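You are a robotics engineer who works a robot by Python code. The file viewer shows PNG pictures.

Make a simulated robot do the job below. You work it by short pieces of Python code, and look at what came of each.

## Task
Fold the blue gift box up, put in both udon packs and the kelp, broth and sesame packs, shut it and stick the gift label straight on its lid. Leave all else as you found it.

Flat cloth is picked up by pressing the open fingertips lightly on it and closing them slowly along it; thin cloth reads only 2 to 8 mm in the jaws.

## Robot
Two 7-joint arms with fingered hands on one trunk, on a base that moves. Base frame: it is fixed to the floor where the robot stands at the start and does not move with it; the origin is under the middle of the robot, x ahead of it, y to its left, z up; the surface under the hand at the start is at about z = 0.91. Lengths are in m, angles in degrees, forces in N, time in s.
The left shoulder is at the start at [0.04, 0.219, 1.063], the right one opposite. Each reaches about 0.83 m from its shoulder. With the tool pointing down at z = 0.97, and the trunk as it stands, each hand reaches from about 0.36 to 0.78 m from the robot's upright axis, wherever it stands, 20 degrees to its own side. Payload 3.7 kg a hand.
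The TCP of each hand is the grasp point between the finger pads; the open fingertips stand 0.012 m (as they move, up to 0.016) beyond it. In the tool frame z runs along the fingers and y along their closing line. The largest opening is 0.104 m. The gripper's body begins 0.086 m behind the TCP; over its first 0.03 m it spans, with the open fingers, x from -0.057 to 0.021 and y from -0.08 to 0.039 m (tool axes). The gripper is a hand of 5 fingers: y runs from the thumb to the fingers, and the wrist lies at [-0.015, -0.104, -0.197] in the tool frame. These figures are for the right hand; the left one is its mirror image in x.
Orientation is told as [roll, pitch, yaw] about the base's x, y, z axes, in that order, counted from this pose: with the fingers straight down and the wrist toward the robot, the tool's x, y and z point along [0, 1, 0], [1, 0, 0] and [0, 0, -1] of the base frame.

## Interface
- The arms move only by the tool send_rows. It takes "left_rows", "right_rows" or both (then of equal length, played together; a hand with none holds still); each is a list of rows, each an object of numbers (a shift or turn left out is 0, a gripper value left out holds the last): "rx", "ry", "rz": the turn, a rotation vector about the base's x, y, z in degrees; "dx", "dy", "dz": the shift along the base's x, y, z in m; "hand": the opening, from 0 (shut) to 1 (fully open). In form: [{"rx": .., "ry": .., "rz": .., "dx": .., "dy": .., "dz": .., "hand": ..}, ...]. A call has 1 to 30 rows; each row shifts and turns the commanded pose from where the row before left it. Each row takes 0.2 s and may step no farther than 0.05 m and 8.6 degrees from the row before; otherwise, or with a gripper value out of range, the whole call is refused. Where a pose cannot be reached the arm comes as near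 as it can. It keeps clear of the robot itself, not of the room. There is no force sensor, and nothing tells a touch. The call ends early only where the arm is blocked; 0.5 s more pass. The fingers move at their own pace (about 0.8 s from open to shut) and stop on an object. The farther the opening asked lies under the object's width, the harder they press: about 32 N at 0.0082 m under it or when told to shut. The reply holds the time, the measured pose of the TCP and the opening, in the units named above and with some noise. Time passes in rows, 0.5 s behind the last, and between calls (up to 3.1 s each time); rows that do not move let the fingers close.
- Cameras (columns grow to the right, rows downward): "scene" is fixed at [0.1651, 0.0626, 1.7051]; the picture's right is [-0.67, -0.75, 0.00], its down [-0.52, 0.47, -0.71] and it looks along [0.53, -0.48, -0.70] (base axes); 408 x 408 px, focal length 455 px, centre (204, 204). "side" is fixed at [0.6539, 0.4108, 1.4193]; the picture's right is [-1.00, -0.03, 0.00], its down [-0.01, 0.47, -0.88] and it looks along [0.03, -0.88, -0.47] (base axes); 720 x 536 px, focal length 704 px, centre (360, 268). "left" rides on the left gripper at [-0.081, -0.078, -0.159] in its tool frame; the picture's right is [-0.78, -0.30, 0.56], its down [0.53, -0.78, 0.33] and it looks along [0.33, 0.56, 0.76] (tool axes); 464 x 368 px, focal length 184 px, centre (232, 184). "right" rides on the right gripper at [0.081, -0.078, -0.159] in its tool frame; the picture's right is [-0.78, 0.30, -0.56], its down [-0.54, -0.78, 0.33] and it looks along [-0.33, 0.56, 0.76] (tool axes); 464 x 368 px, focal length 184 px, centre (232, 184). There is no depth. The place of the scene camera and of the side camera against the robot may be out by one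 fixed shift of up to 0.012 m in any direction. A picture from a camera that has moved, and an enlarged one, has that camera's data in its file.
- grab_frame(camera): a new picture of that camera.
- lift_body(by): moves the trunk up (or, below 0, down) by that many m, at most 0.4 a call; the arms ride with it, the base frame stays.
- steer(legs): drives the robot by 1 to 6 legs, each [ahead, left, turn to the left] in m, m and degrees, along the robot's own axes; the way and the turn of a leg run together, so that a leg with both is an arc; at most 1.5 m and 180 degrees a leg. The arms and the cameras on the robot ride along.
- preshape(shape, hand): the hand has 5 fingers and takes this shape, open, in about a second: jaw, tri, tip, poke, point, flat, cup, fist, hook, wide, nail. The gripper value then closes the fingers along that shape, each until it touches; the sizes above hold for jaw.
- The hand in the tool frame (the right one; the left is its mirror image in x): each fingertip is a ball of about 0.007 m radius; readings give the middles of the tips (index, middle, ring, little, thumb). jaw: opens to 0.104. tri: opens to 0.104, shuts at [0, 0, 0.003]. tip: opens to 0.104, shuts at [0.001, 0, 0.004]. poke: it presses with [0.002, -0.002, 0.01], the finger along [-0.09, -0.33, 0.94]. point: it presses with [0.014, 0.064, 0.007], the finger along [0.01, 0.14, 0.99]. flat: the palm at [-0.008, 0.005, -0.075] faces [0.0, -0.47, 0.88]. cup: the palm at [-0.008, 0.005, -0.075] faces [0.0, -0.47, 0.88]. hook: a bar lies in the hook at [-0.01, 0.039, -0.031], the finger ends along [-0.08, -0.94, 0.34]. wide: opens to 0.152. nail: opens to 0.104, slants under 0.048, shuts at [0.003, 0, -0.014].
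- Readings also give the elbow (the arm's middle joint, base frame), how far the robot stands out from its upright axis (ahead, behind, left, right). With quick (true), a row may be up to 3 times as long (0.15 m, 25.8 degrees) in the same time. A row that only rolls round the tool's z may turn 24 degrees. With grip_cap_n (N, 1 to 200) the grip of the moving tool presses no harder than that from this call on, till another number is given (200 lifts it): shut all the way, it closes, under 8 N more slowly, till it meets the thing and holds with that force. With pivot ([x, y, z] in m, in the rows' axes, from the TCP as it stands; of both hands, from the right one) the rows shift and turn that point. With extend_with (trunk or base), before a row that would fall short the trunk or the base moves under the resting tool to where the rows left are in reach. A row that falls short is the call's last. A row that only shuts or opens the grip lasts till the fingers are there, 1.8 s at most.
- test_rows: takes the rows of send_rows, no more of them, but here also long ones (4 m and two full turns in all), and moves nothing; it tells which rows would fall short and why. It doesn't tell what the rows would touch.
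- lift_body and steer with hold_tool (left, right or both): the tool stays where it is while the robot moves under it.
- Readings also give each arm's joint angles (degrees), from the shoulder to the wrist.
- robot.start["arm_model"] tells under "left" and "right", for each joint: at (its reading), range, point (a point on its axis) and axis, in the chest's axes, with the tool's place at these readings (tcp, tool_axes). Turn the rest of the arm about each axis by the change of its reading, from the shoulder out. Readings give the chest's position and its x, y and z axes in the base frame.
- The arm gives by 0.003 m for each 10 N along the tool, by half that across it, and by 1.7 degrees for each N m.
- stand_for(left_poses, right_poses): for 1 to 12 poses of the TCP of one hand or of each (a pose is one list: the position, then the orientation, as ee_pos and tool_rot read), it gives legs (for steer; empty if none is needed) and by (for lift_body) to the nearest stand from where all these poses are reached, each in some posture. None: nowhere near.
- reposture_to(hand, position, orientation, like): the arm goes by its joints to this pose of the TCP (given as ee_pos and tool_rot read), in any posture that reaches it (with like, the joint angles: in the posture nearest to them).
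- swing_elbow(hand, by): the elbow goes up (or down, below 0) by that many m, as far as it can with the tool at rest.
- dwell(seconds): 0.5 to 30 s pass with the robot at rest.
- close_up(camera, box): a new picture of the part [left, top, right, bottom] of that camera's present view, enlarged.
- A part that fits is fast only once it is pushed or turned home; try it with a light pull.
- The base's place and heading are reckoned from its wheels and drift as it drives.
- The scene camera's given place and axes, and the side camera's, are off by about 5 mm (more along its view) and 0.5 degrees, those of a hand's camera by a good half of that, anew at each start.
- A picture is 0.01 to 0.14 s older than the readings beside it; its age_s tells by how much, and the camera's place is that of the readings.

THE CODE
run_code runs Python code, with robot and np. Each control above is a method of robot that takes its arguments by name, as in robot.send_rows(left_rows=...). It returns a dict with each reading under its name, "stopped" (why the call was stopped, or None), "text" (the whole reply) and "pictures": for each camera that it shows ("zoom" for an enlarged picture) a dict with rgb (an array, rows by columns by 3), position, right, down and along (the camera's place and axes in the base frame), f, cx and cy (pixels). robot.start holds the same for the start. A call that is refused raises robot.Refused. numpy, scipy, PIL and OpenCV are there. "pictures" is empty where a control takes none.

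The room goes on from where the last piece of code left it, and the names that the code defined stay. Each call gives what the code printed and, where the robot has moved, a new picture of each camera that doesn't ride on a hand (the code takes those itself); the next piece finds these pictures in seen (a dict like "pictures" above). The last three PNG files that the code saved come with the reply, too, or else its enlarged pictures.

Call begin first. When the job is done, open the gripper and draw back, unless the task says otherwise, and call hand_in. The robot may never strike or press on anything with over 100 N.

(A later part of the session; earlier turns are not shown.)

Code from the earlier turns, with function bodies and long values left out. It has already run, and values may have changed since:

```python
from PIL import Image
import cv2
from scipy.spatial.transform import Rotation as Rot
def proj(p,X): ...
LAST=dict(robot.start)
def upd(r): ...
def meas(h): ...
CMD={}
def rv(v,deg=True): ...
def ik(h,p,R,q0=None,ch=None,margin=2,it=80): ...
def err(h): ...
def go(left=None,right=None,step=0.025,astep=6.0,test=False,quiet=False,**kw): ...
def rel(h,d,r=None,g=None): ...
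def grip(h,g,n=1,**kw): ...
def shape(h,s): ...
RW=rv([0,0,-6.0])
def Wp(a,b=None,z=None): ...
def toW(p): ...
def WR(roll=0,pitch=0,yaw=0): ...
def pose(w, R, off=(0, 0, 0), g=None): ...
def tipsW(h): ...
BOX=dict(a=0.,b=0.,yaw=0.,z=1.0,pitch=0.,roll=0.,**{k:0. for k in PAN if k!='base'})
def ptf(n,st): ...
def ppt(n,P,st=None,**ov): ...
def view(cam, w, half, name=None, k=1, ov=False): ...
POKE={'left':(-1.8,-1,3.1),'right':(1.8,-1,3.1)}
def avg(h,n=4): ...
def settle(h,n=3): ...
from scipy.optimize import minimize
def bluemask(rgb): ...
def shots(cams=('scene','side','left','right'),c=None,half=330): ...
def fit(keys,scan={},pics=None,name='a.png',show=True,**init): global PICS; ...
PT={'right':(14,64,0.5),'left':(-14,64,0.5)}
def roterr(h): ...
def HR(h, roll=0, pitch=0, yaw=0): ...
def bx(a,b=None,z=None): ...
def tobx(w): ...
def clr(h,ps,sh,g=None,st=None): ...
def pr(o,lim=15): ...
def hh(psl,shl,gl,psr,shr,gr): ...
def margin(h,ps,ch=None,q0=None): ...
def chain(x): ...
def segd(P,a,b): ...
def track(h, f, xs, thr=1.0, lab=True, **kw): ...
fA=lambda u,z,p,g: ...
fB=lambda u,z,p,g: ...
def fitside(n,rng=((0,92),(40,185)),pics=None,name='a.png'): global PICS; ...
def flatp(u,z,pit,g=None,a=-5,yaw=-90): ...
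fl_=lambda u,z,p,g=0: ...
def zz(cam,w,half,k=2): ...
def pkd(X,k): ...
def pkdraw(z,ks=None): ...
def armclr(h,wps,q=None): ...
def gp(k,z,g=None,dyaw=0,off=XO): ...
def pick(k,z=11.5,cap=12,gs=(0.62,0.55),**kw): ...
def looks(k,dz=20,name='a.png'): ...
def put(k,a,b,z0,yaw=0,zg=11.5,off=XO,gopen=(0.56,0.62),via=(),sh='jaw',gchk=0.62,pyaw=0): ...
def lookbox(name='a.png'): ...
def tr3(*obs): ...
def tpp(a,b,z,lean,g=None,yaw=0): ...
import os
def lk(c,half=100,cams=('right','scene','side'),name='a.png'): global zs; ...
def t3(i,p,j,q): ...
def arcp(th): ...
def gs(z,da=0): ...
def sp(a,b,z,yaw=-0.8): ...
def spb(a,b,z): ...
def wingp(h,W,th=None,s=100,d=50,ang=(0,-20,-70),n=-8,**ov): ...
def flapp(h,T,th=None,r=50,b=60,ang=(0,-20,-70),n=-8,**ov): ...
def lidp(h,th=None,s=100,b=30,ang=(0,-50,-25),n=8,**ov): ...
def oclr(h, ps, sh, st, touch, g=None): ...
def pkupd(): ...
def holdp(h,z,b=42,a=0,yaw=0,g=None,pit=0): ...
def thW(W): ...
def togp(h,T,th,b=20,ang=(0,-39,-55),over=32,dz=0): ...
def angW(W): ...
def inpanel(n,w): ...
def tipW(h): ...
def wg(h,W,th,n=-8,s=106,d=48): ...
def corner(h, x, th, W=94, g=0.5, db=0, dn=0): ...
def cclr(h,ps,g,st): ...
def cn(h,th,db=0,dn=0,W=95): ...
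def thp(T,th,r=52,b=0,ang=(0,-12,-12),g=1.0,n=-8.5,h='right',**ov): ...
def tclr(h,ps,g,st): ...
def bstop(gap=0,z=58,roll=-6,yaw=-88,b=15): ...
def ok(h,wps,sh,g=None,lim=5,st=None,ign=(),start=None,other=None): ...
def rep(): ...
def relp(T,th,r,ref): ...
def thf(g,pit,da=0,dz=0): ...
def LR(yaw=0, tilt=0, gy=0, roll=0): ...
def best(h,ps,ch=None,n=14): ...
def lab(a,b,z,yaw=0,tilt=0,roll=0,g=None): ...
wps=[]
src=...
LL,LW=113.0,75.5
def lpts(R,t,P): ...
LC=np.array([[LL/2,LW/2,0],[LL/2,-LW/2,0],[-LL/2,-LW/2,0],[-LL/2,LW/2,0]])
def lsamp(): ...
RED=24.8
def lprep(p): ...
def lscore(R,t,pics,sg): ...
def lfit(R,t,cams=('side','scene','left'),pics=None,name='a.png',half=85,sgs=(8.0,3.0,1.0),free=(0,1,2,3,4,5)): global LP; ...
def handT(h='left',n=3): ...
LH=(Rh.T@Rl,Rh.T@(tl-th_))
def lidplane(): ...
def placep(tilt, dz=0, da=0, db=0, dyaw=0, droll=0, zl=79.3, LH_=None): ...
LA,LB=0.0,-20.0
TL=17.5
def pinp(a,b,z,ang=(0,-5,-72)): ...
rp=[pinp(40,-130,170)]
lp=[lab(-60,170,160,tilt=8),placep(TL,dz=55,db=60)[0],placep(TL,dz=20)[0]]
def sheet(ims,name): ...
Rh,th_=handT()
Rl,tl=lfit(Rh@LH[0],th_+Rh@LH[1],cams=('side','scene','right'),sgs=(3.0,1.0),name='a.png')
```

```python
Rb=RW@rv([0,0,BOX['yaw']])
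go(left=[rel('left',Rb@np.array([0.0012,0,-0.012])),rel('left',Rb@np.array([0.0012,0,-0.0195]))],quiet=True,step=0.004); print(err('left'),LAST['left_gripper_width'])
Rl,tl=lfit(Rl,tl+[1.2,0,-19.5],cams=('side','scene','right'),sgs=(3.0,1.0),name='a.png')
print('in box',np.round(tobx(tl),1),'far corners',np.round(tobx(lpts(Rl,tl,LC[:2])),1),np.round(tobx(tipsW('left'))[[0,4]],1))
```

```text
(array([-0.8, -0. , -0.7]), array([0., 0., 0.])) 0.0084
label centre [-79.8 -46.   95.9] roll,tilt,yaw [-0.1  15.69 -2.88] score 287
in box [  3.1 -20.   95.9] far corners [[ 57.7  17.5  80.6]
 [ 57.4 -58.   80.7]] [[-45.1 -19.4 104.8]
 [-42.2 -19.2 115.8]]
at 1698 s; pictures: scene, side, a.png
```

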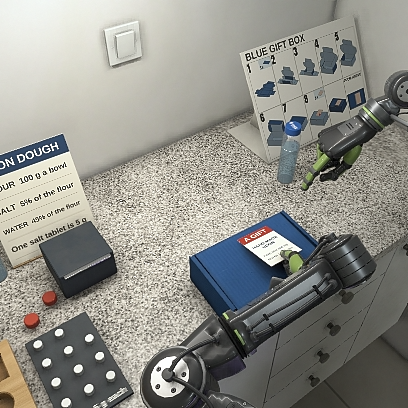

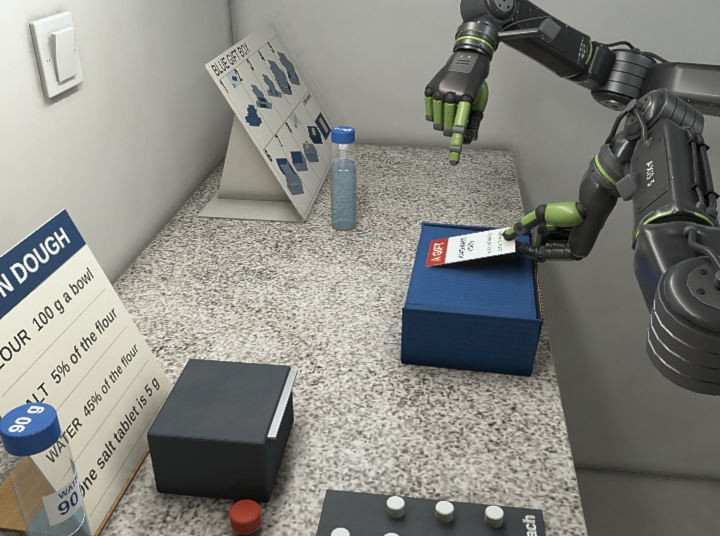

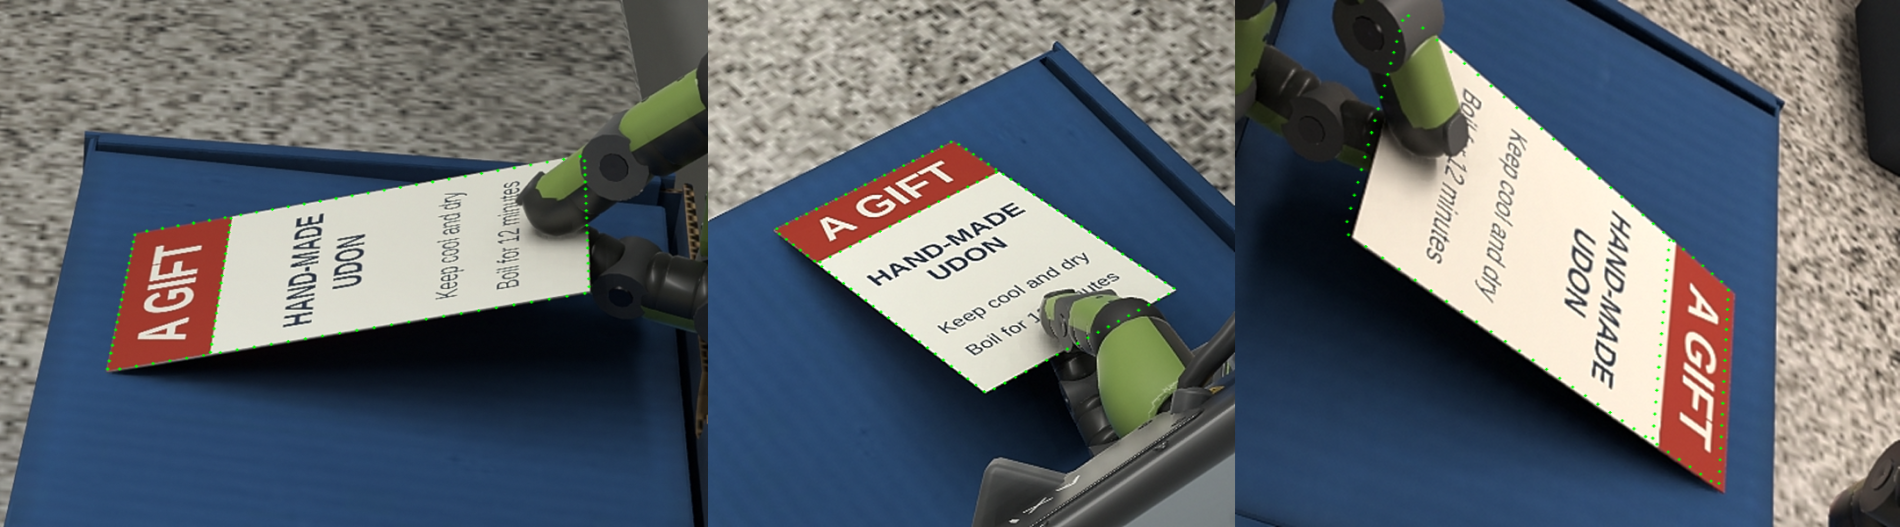

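```python
rp=[pinp(48,-30,125),pinp(48,-20.5,100)]
ok('right',rp,'point',lim=10,other=(CMD['left'],'tip',0.1))
go(right=rp,quiet=True,step=0.015); settle('right',4)
e0=roterr('right')
for z in (95,93,91.5,90,88.5):
    go(right=pinp(48,-20.5,z),quiet=True); d=np.linalg.norm((roterr('right')-e0)[:2]); print(z,round(d,2),np.round(tobx(tipsW('right')[0]),1))
    if d>0.55: break
grip('left',0.1,3); print(LAST['left_gripper_width'],np.round(tobx(tipsW('left'))[[0,4]],1))
Rl,tl=lfit(Rl@rv([0,-2.5,0]),tl+[0,0,-2.5],cams=('side','scene','right'),sgs=(3.0,1.0),name='a.png')
print('in box',np.round(tobx(tl),1),'far corners',np.round(tobx(lpts(Rl,tl,LC[:2])),1))
```

```text
path right {'lid': (14, 'index_tip')} ik 0.1 (64, 'thumb_tip', 'thumb_tip')
95 0.2 [ 49.7 -20.6  96.1]
93 0.2 [ 50.1 -20.5  94. ]
91.5 0.2 [ 50.4 -22.5  92.3]
90 0.2 [ 50.3 -22.1  91. ]
88.5 0.2 [ 50.6 -21.9  89. ]
0.0102 [[-45.8 -19.8  96.8]
 [-39.2 -19.2 119.8]]
label centre [-80.6 -45.9  94.7] roll,tilt,yaw [-0.42 14.3  -2.79] score 264
in box [  2.3 -20.   94.7] far corners [[ 57.1  17.6  80.4]
 [ 57.  -57.9  81. ]]
at 1708 s; pictures: scene, side, a.png
```

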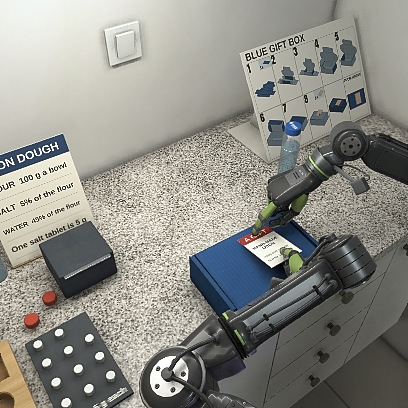

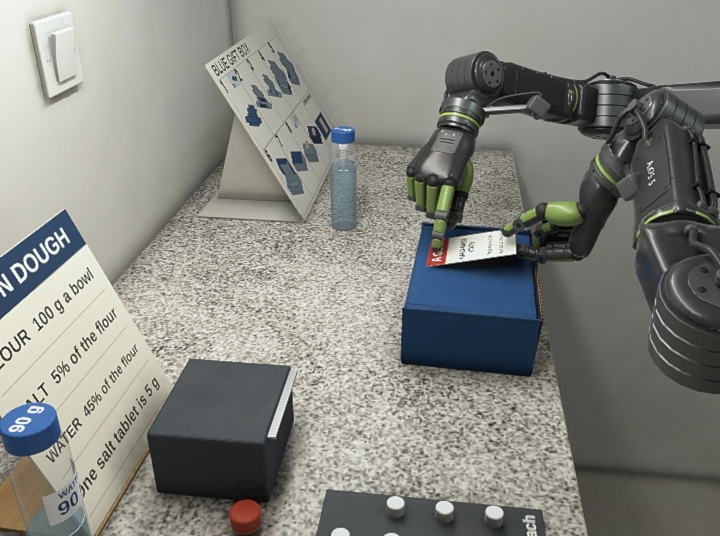

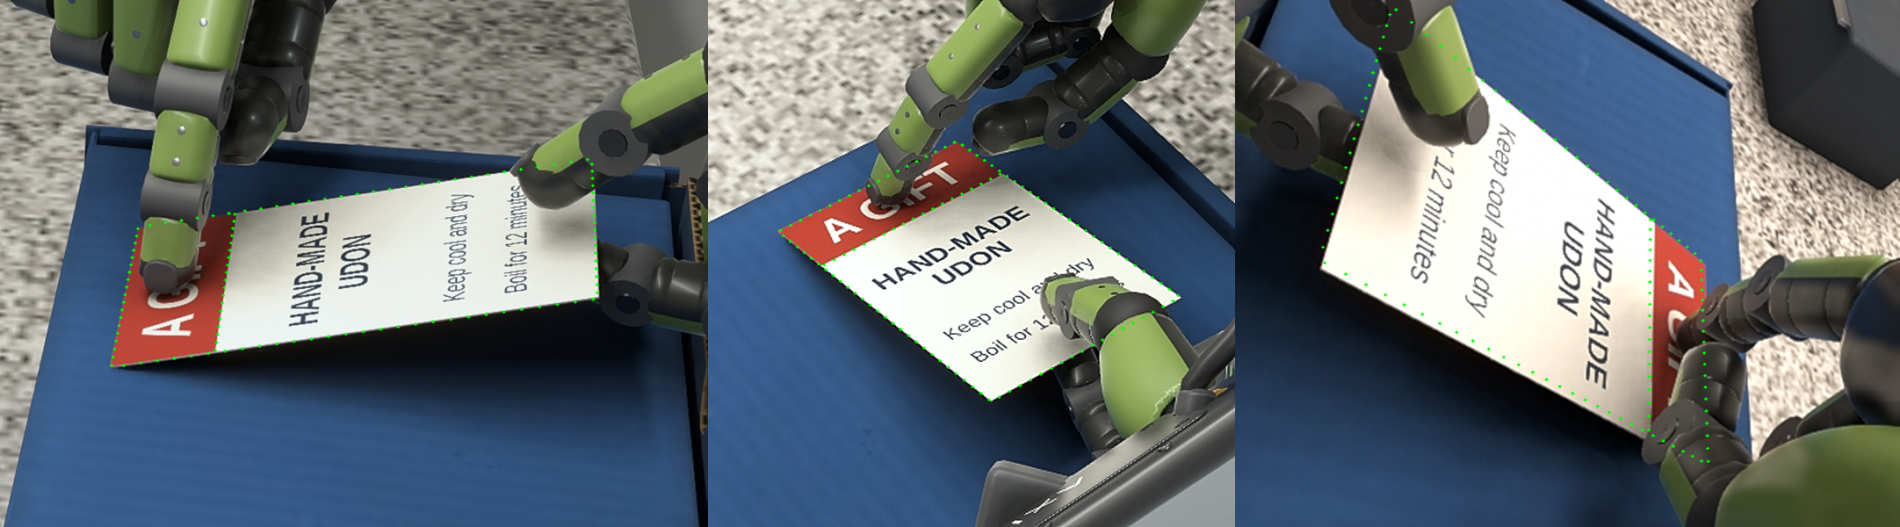

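```python
for z in (87.5,86.5,85.5,84.5):
    go(right=pinp(48,-20.5,z),quiet=True); d=np.linalg.norm((roterr('right')-e0)[:2]); print(z,round(d,2),np.round(tobx(tipsW('right')[0]),1))
    if d>0.45: break
pA,RA=CMD['left']
go(left=[(pA+Rb@np.array([da,0,dz])/1000,RA) for da,dz in((-4,0),(-8,0),(-12,0),(-16,0),(-20,0),(-26,1),(-34,4))],quiet=True,step=0.004); print(err('left'))
lk(bx(0,-20,85),90,cams=('side','scene','right'),name='c.png')
```

```text
87.5 0.14 [ 50.7 -23.3  86.9]
86.5 0.14 [ 51.3 -22.6  86.6]
85.5 0.22 [ 52.3 -21.9  89.4]
84.5 0.4 [ 49.5 -21.6  88.7]
(array([-1.1,  2. , -1.9]), array([-0. , -0.1,  0. ]))
at 1712 s; pictures: scene, side, c.png
```

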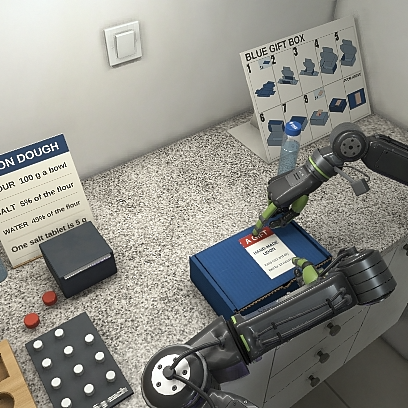

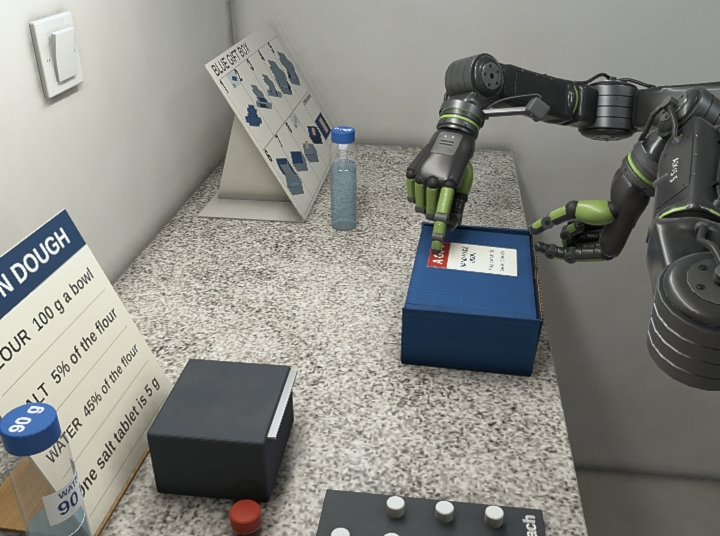

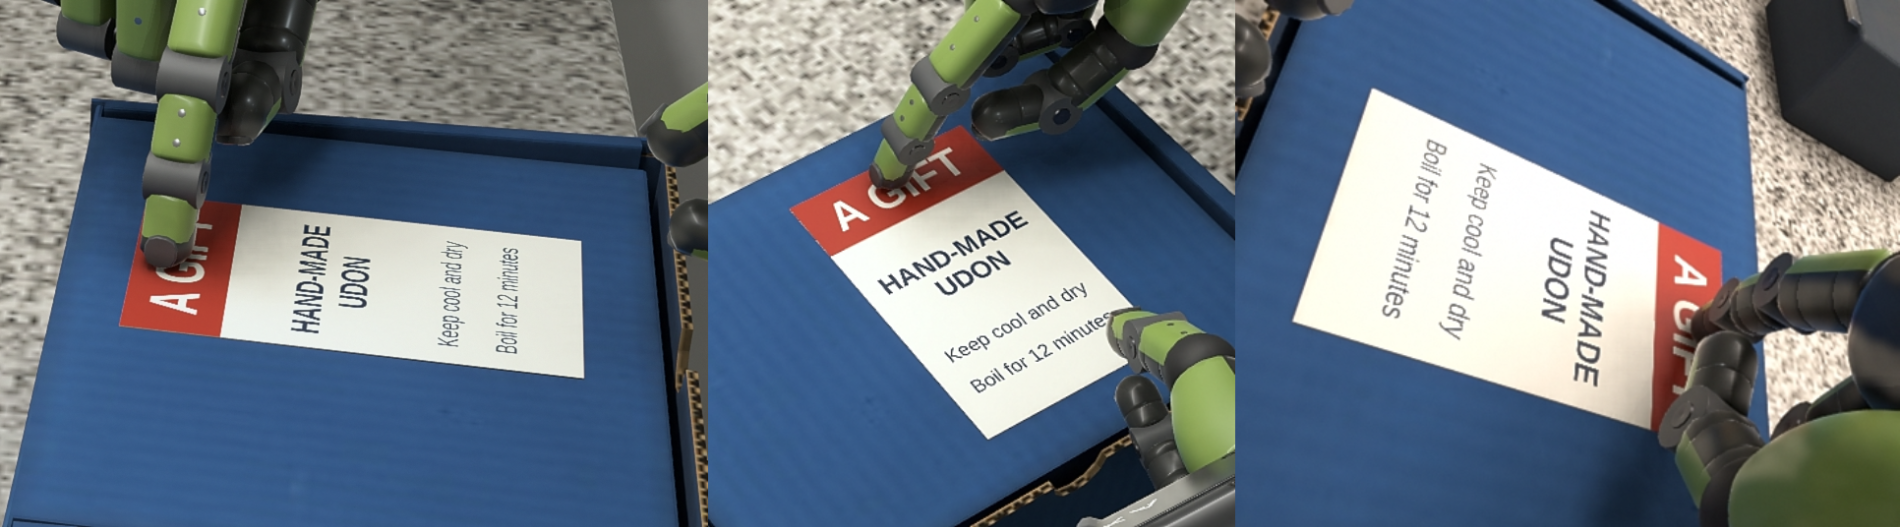

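```python
pA,RA=CMD['left']
lp=[(pA+Rb@np.array([-0.005,0.02,0.04]),RA),lab(-110,150,190,tilt=12),lab(-60,275,230)]
ok('left',lp,'tip',0.1,lim=5,other=(CMD['right'],'point',None)); go(left=lp,quiet=True)
go(right=[pinp(48,-20.5,95),pinp(30,-120,170)],quiet=True,step=0.015)
fit(['a','b','yaw','lid'],pics=shots(half=200),show=False)
Rl,tl=lfit(rv([0,0,-2.8]),bx(0.5,-20,79),cams=('side','scene','right'),sgs=(3.0,1.0),name='a.png',half=130)
print('in box',np.round(tobx(tl),1),'corners',np.round(tobx(lpts(Rl,tl,LC)),1).tolist())
```

```text
path left {} ik 0.2 (101, 'thumb_tip', 'thumb')
BOX {'a': -83.3, 'b': -25.8, 'yaw': -2.4, 'F': 90.2, 'B': 92.0, 'FL': 94.1, 'FR': 97.3, 'BL': 94.2, 'BR': 91.5, 'lid': 88.7, 'WL': 88, 'WR': 88, 'T': 88, 'L': 88.0, 'SL': 88.8, 'IL': 89.3, 'R': 90.0, 'SR': 89.8, 'IR': 89.9}
label centre [-83.3 -47.8  78.1] roll,tilt,yaw [ 0.16 -2.39 -3.34] score 298
in box [  1.  -21.9  78.1] corners [[58.0, 14.9, 80.5], [56.8, -60.6, 80.3], [-56.1, -58.7, 75.6], [-54.9, 16.7, 75.8]]
at 1720 s; pictures: scene, side, a.png
```

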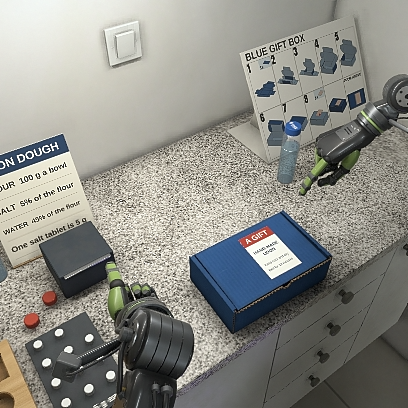

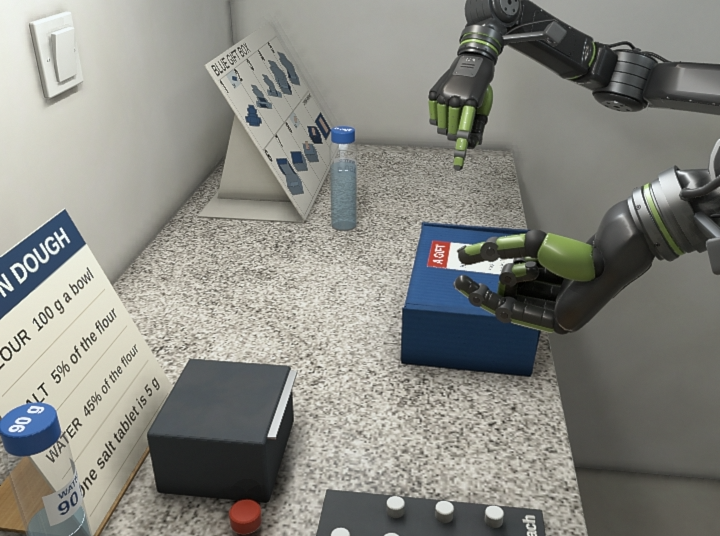

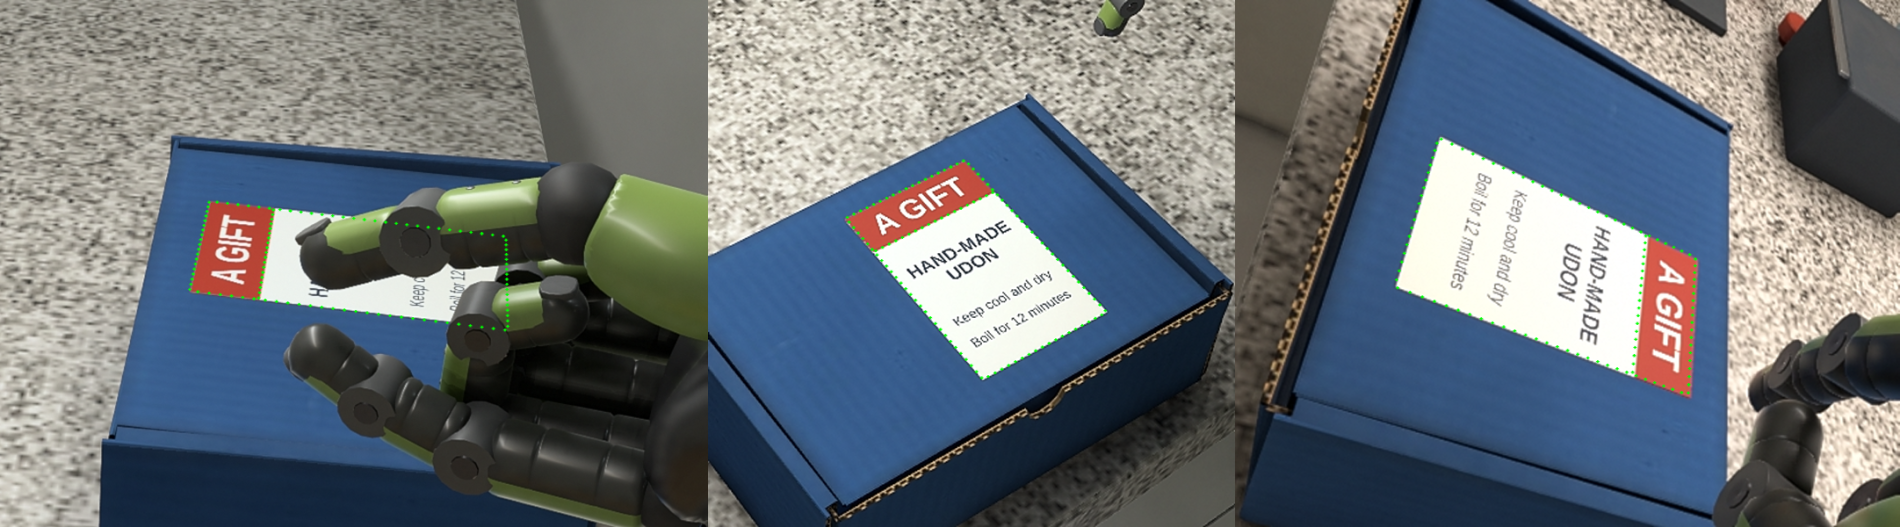

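```python
back=[(Wp(np.array([-60,300,230.])),w[1]) for w in wps[::-1][1:]]+[pose([-90,360,230],WR(0,-10,-15))]
ok('left',back,'tip',0.1,lim=30); go(left=back,quiet=True,astep=7)
def lidview(cam,s=4.0,half=150):
    z=view(cam,bx(0,0,78),half); Rr=rv([0,0,BOX['yaw']])@rv([0,-2.2,0]); o=bx(0,0,78)
    ys,xs=np.mgrid[0:int(190*s),0:int(270*s)]; P=np.stack([95-(ys+.5)/s,135-(xs+.5)/s,0*xs],-1).reshape(-1,3)@Rr.T+o
    u=(proj(z,Wp(P))-.5).reshape(ys.shape+(2,)).astype(np.float32)
    return cv2.remap(np.asarray(z['rgb']).astype(np.uint8),u[...,0],u[...,1],cv2.INTER_CUBIC)
def edgeang(im,s,axis,pos,rng,w=4.0):
    # line through the strongest gradient near pos (mm); axis 0: a line of constant a
    g=cv2.GaussianBlur(np.log(im.astype(np.float32)+20),(0,0),1.5); pts=[]
    for t in np.arange(rng[0],rng[1],2.0):
        if axis==0: x=int((135-t)*s); lo=int((95-pos-w)*s); pr_=np.abs(np.diff(g[lo:lo+int(2*w*s),x-3:x+4].mean(1),axis=0)).sum(1); pts.append((t,95-(lo+pr_.argmax()+1)/s))
        else: y=int((95-t)*s); lo=int((135-pos-w)*s); pr_=np.abs(np.diff(g[y-3:y+4,lo:lo+int(2*w*s)].mean(0),axis=0)).sum(1); pts.append((t,135-(lo+pr_.argmax()+1)/s))
    from scipy.stats import theilslopes
    pts=np.array(pts); m,c,_,_=theilslopes(pts[:,1],pts[:,0]); return round(float(np.degrees(np.arctan(m))*(-1 if axis==0 else 1)),2),round(float(np.median(pts[:,1])),1)
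def straight():
    ims=[]
    for cam in ('scene','side','right'):
        im=lidview(cam); ims.append(im)
        print(cam,'label far',edgeang(im,4,0,57,(-55,12)),'near',edgeang(im,4,0,-55.5,(-55,12)),'left',edgeang(im,4,1,16,(-50,52)),'right',edgeang(im,4,1,-59.5,(-50,52)),'| lid back',edgeang(im,4,0,76,(-100,100),5),'front',edgeang(im,4,0,-73,(-100,100),3),'left',edgeang(im,4,1,109,(-65,65),2.5),'right',edgeang(im,4,1,-109,(-65,65),2.5))
    sheet(ims,'a.png')
straight()
```

```text
path left {} ik 0.1 
scene label far (-0.9, 57.8) near (-0.92, -55.9) left (-0.55, 16.5) right (-0.6, -59.8) | lid back (-0.0, 74.2) front (-0.0, -75.5) left (0.0, 111.2) right (0.24, -108.0)
side label far (-0.99, 57.0) near (-0.0, -56.2) left (0.0, 15.5) right (0.0, -61.0) | lid back (-0.0, 75.0) front (-0.0, -72.8) left (0.76, 110.8) right (0.93, -107.5)
right label far (-1.25, 56.2) near (-1.06, -54.4) left (-1.65, 15.8) right (-1.65, -60.8) | lid back (-0.15, 76.0) front (-0.11, -73.5) left (-1.02, 109.2) right (-0.19, -111.0)
at 1727 s; pictures: scene, side, a.png
```

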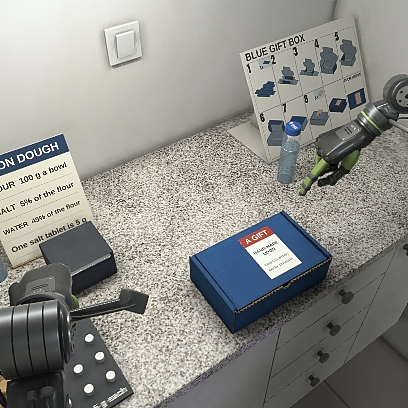

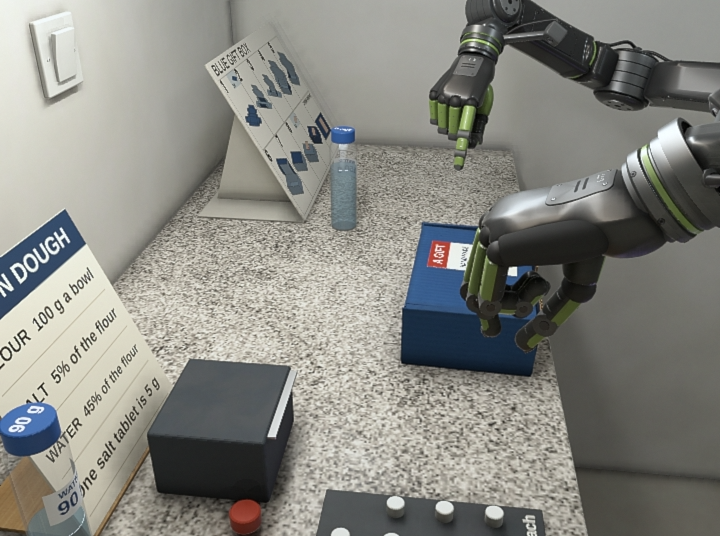

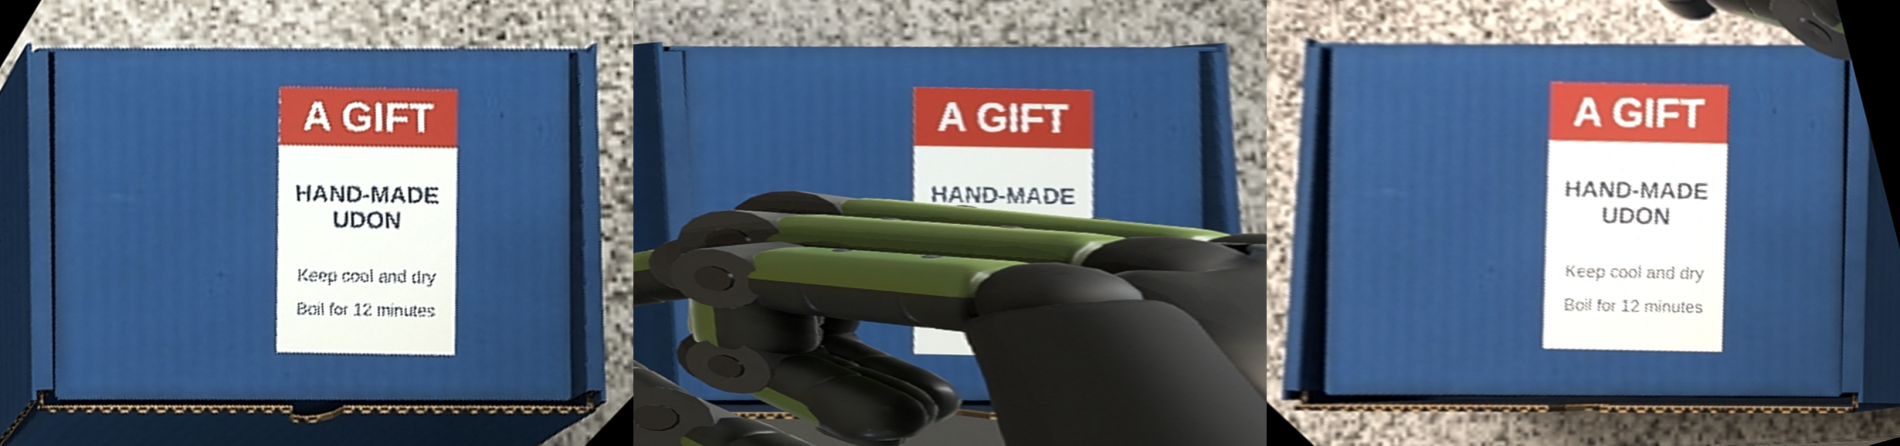

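```python
go(right=rel('right',[0,0,0.03]),quiet=True); shape('right','poke')
def dabp(a,b,z): return pose(bx(a,b,z),HR('right',0,0,-30),POKE['right'])
def zl(a): return 78.1+0.042*(a-1)+7
rp=[dabp(1,-22,130),dabp(1,-22,zl(1)+10)]
ok('right',rp,'poke',lim=6); go(right=rp,quiet=True,step=0.02); settle('right',4); e0=roterr('right')
for d in (3,0,-2,-4,-6,-8):
    go(right=dabp(1,-22,zl(1)+d),quiet=True); e=np.linalg.norm((roterr('right')-e0)[:2]); print(d,round(e,2),err('right')[0],np.round(tobx(tipsW('right')[0]),1),LAST['right_fingertips'][0])
    if e>1.3: break
upd(robot.dwell(seconds=1.5)); lk(bx(0,-20,80),130,cams=('side','scene','right'),name='c.png')
go(right=dabp(1,-22,zl(1)+8),quiet=True,step=0.005)
```

```text
path right {'lid': (10, 'index_tip')} ik 0.0 
3 0.36 [ 0.7 -0.  -1.2] [ -8.3 -24.4  92.1] [0.0046, -0.0109, -0.0022]
0 0.32 [ 0.4 -1.  -0. ] [ -8.5 -25.4  90.4] [0.0046, -0.0109, -0.0022]
-2 0.32 [ 2.1 -0.7 -1.3] [ -6.9 -24.9  87.1] [0.0046, -0.0109, -0.0022]
-4 0.32 [ 0.9 -1.5 -0.3] [ -9.7 -25.8  87. ] [0.0055, -0.0124, -0.0032]
-6 0.36 [ 0.3 -2.2  3.2] [ -7.8 -27.5  86.4] [0.0036, -0.0108, -0.0011]
-8 0.36 [ 2.9 -0.8  4.6] [ -5.8 -25.4  86.7] [0.004, -0.0109, -0.002]
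at 1741 s; pictures: scene, side, c.png
```

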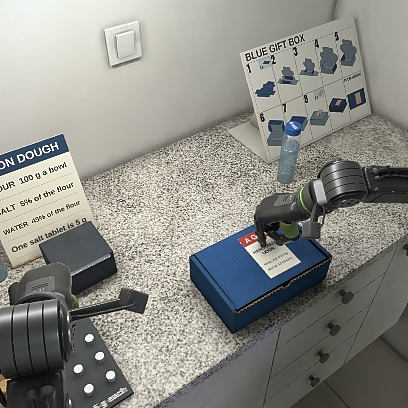

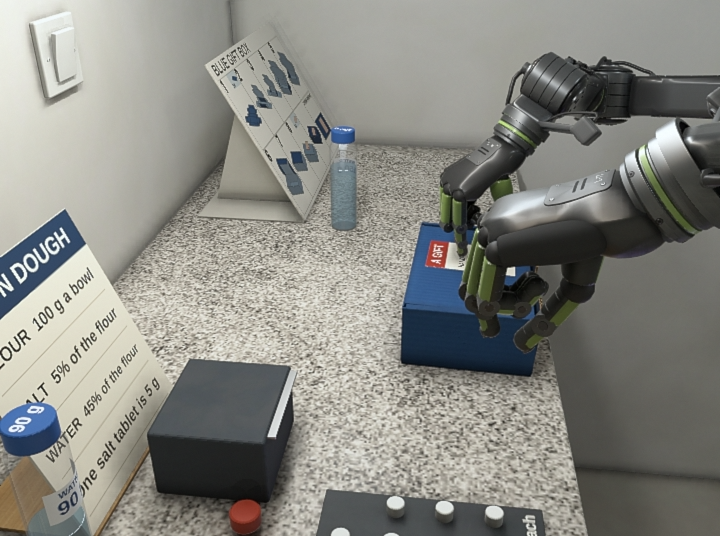

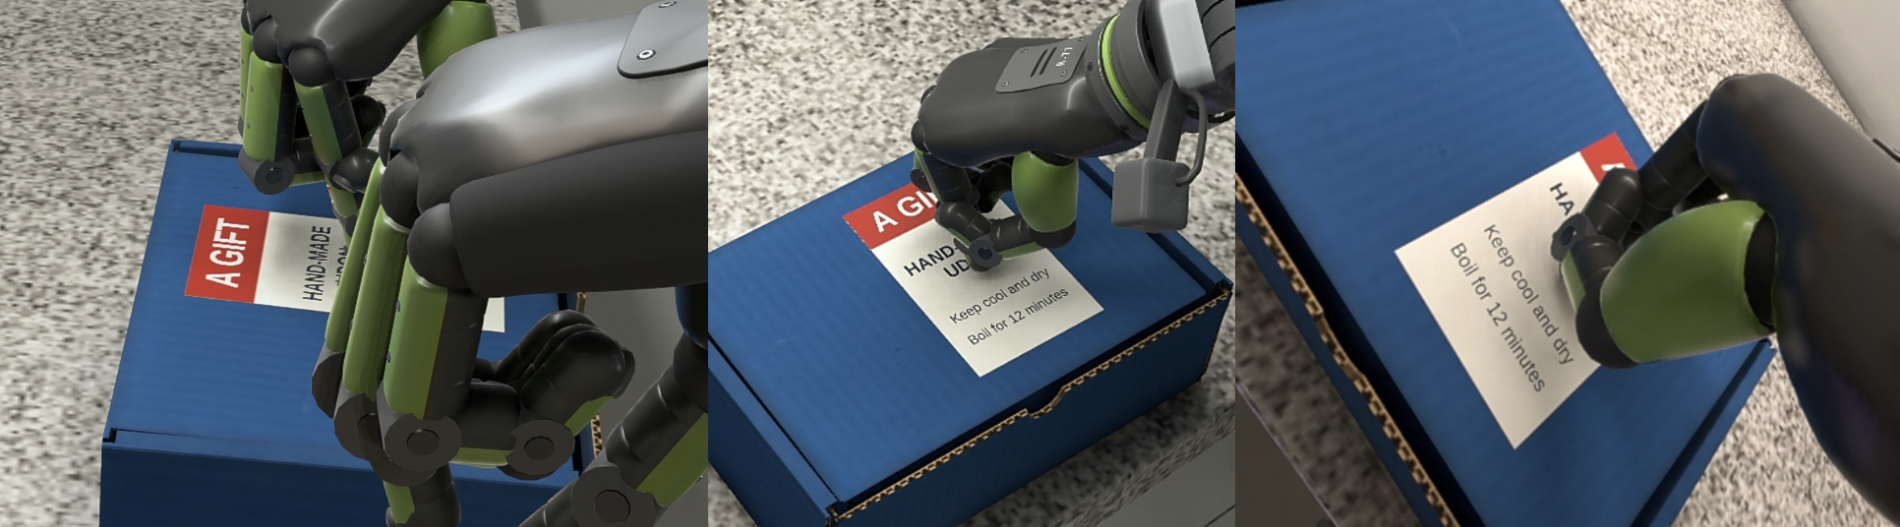

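```python
go(right=dabp(1,-22,190),quiet=True); shape('right','jaw'); shape('right','poke'); upd(robot.dwell(seconds=0.5))
F=np.mean([(upd(robot.dwell(seconds=0.5)),LAST['right_fingertips'])[1] for _ in range(4)],0)*1000; print(np.round(F,1).tolist())
PO=tuple(F[0])
def dabp(a,b,z): return pose(bx(a,b,z),HR('right',0,0,-30),PO)
go(left=pose([-200,420,240],WR(0,-10,-20)),quiet=True)
go(right=[dabp(1,-22,120),dabp(1,-22,zl(1)+10)],quiet=True,step=0.02); settle('right',4)
log=[]
def dab(a,b,ov=2.0):
    go(right=[dabp(a,b,zl(a)+8),dabp(a,b,zl(a)+3)],quiet=True,step=0.015); z0=err('right')[0][2]
    go(right=dabp(a,b,zl(a)-ov),quiet=True,step=0.003); p=avg('right',2); log.append((a,b,round(float((p-CMD['right'][0])[2]*1000),1),round(float(tobx(tipsW('right')[0])[2]-zl(a)),1)))
    go(right=dabp(a,b,zl(a)+8),quiet=True,step=0.006)
for a,b in [(1,-22),(26,-22),(-24,-22)]: dab(a,b)
print(log); print(np.round(tobx(tipsW('right')),1))
lk(bx(0,-20,80),130,cams=('side','scene','right'),name='c.png')
```

```text
[[4.4, -10.4, -0.6], [-9.0, -3.4, -47.3], [-25.1, -6.8, -54.6], [-37.0, -8.1, -61.2], [16.1, 7.6, -39.0]]
[(1, -22, 3.3, 1.3), (26, -22, 2.7, 1.3), (-24, -22, 2.8, 1.4)]
[[-17.2 -18.6  85.9]
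 [-12.6 -31.2 135.7]
 [ -7.4 -46.8 142.9]
 [ -2.5 -57.7 149.5]
 [-14.3  -4.  124.8]]
at 1765 s; pictures: scene, side, c.png
```

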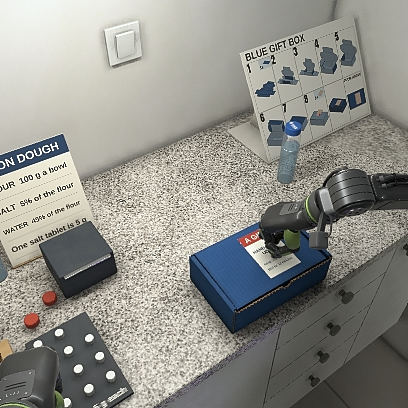

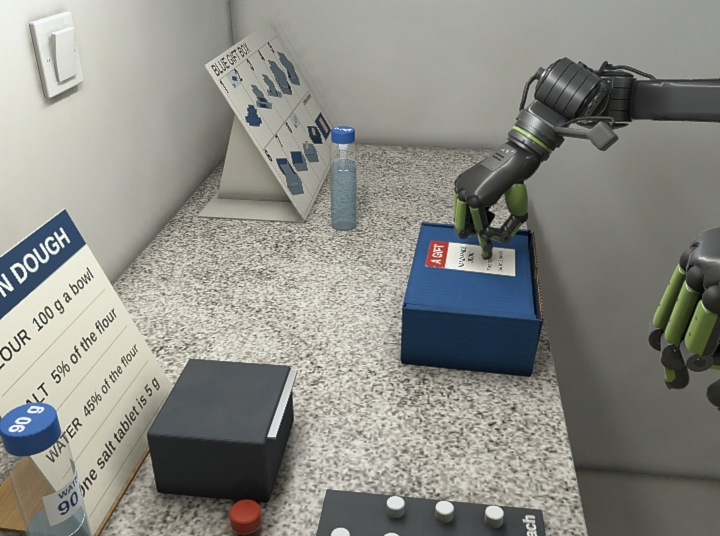

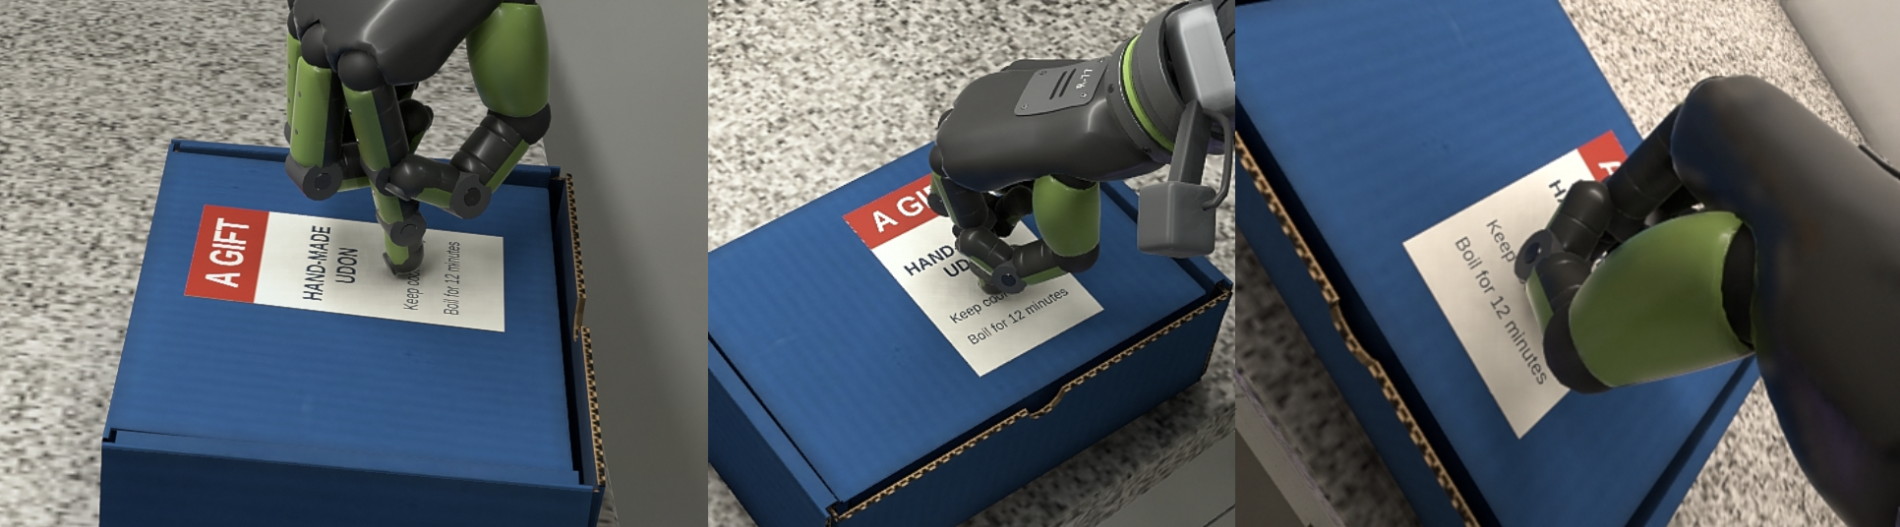

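```python
print(LAST['right_fingertips'],err('right'),LAST['right_gripper_width'])
go(right=dabp(-24,-22,zl(-24)+30),quiet=True,step=0.01)
for i in range(4): upd(robot.dwell(seconds=1)); print(LAST['right_fingertips'][0],np.round(tobx(tipsW('right')[0]),1),err('right'))
```

```text
[[0.004, -0.0009, 0.0025], [-0.009, -0.0034, -0.0473], [-0.0251, -0.0068, -0.0546], [-0.037, -0.0081, -0.0612], [0.0153, 0.0088, -0.0364]] (array([-1.7, -0.7, -3. ]), array([0.1, 0.3, 0.2])) 0.0
[0.0043, -0.0091, -0.0009] [-22.5 -22.6 114.5] (array([ 0.2, -1.1,  0.2]), array([0.1, 0.1, 0.1]))
[0.0043, -0.0091, -0.0009] [-22.5 -22.6 114.5] (array([ 0.2, -1.1,  0.2]), array([0.1, 0.1, 0.1]))
[0.0043, -0.0091, -0.0009] [-22.5 -22.5 114.5] (array([ 0.2, -1. ,  0.2]), array([0.1, 0.1, 0.1]))
[0.0043, -0.0091, -0.0009] [-22.5 -22.5 114.5] (array([ 0.2, -1. ,  0.2]), array([0.1, 0.1, 0.1]))
at 1771 s; pictures: scene, side
```

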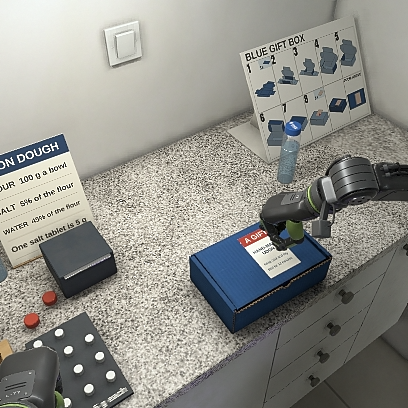

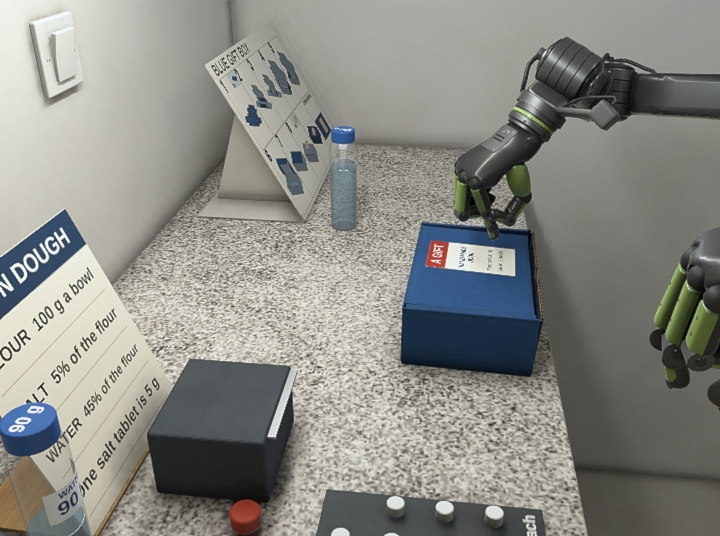

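```python
log=[]
def dab(a,b,ov=1.8):
    go(right=dabp(a,b,zl(a)+18),quiet=True,step=0.02); go(right=dabp(a,b,zl(a)+6),quiet=True,step=0.012)
    off=np.array(LAST['right_fingertips'][0])*1000; R=HR('right',0,0,-30)
    P=lambda z:pose(bx(a,b,z),R,(PO[0],PO[1],off[2] if abs(off[2]-PO[2])>2 else PO[2]))
    go(right=P(zl(a)-ov),quiet=True,step=0.003); p=avg('right',2); t=tobx(tipsW('right')[0]); log.append((round(t[0]),round(t[1]),round(float((p-CMD['right'][0])[2]*1000),1)))
    go(right=dabp(a,b,zl(a)+18),quiet=True,step=0.007)
for a,b in [(-46,-22),(-46,-49),(-22,-49),(2,-49),(25,-49),(47,-50),(47,-22),(47,4),(25,5),(2,5),(-22,5),(-46,6)]: dab(a,b)
print(log)
go(right=[dabp(0,-60,150),pinp(30,-120,170)],quiet=True)
fit(['a','b','yaw'],pics=shots(half=200),show=False); straight()
```

```text
[(-39, -20, 6.3), (-36, -46, 4.0), (-13, -46, 3.6), (10, -45, 2.4), (31, -47, 2.4), (55, -45, 1.8), (54, -18, 1.8), (54, 10, 3.0), (33, 9, 2.0), (10, 8, 3.0), (-15, 9, 3.3), (-38, 9, 3.8)]
BOX {'a': -83.2, 'b': -25.7, 'yaw': -2.5, 'F': 90.2, 'B': 92.0, 'FL': 94.1, 'FR': 97.3, 'BL': 94.2, 'BR': 91.5, 'lid': 88.7, 'WL': 88, 'WR': 88, 'T': 88, 'L': 88.0, 'SL': 88.8, 'IL': 89.3, 'R': 90.0, 'SR': 89.8, 'IR': 89.9}
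scene label far (-0.74, 56.1) near (-0.84, -54.0) left (-0.51, 16.5) right (-0.6, -59.8) | lid back (-0.0, 76.0) front (-0.0, -73.8) left (0.0, 111.2) right (0.31, -108.0)
side label far (-0.84, 58.5) near (-0.92, -54.8) left (0.0, 15.8) right (0.0, -61.0) | lid back (-0.0, 76.8) front (-0.0, -74.0) left (2.15, 109.0) right (1.0, -107.8)
right label far (-0.95, 56.2) near (-0.9, -55.0) left (-1.43, 17.2) right (-1.43, -59.8) | lid back (-0.0, 76.0) front (-0.0, -74.2) left (-0.42, 111.0) right (-0.17, -110.5)
at 1825 s; pictures: scene, side, a.png
```

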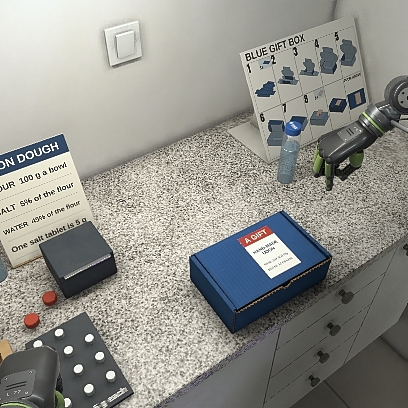

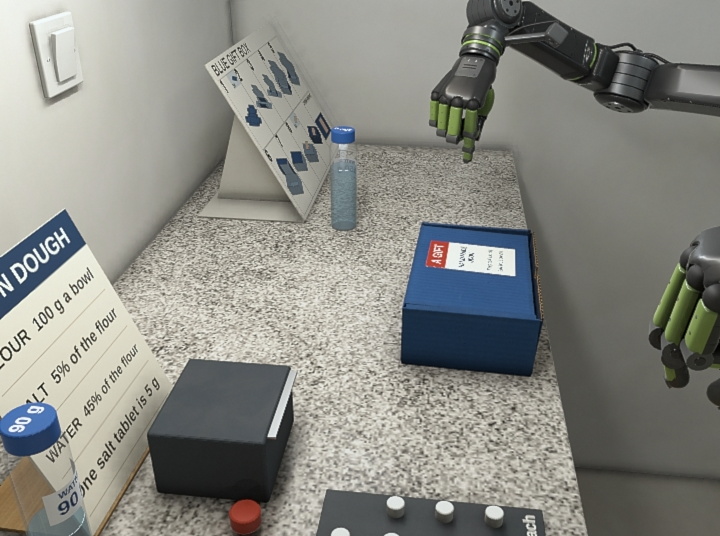

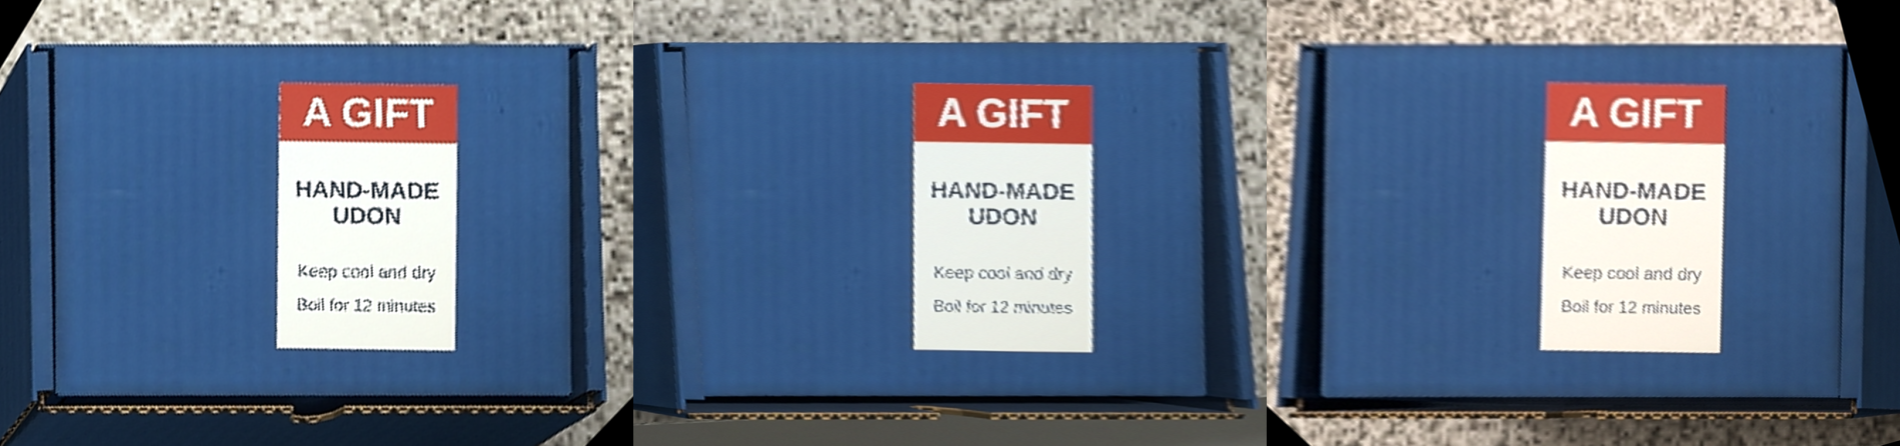

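```python
log=[]
go(right=[dabp(-30,-60,140)],quiet=True); settle('right',3); print(LAST['right_fingertips'][0])
PO=tuple(np.array(LAST['right_fingertips'][0])*1000); print(PO)
for a,b in [(-49,-50),(-49,-22),(-49,6)]: dab(a,b,1.5)
print(log)
go(right=[dabp(0,-24,zl(0)+18),dabp(0,-24,zl(0)+5),dabp(0,-24,zl(0)-0.3)],quiet=True,step=0.008); print('press',err('right')[0],np.round(tobx(tipsW('right')[0]),1))
go(right=dabp(0,-16,zl(0)-0.3),quiet=True,step=0.002); print('drag',err('right')[0],np.round(tobx(tipsW('right')[0]),1))
go(right=[dabp(0,-16,zl(0)+20),dabp(0,-60,150),pinp(30,-120,170)],quiet=True,step=0.015)
fit(['a','b','yaw'],pics=shots(half=200),show=False); straight()
```

```text
[0.003, 0.0013, 0.0029]
(np.float64(3.0), np.float64(1.3), np.float64(2.9))
[(-49, -51, 2.4), (-49, -24, 3.5), (-51, 2, 1.8)]
press [-1.7 -3.   1.4] [ -3.2 -28.1  86.5]
drag [-0.3 -1.8  1.7] [ -0.  -19.9  86.9]
BOX {'a': -82.9, 'b': -25.5, 'yaw': -2.4, 'F': 90.2, 'B': 92.0, 'FL': 94.1, 'FR': 97.3, 'BL': 94.2, 'BR': 91.5, 'lid': 88.7, 'WL': 88, 'WR': 88, 'T': 88, 'L': 88.0, 'SL': 88.8, 'IL': 89.3, 'R': 90.0, 'SR': 89.8, 'IR': 89.9}
scene label far (-0.8, 59.0) near (-0.9, -54.5) left (-0.57, 16.5) right (-0.6, -59.8) | lid back (-0.0, 75.5) front (-0.0, -74.2) left (0.0, 111.2) right (0.2, -108.2)
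side label far (-0.95, 58.5) near (-0.98, -55.1) left (0.0, 15.5) right (0.0, -61.0) | lid back (-0.0, 76.5) front (-0.0, -74.2) left (1.93, 109.0) right (0.95, -107.8)
right label far (-1.34, 54.6) near (-1.1, -53.0) left (-1.63, 16.8) right (-1.61, -60.0) | lid back (-0.15, 77.5) front (-0.17, -72.0) left (-0.92, 110.0) right (-0.48, -110.5)
at 1849 s; pictures: scene, side, a.png
```

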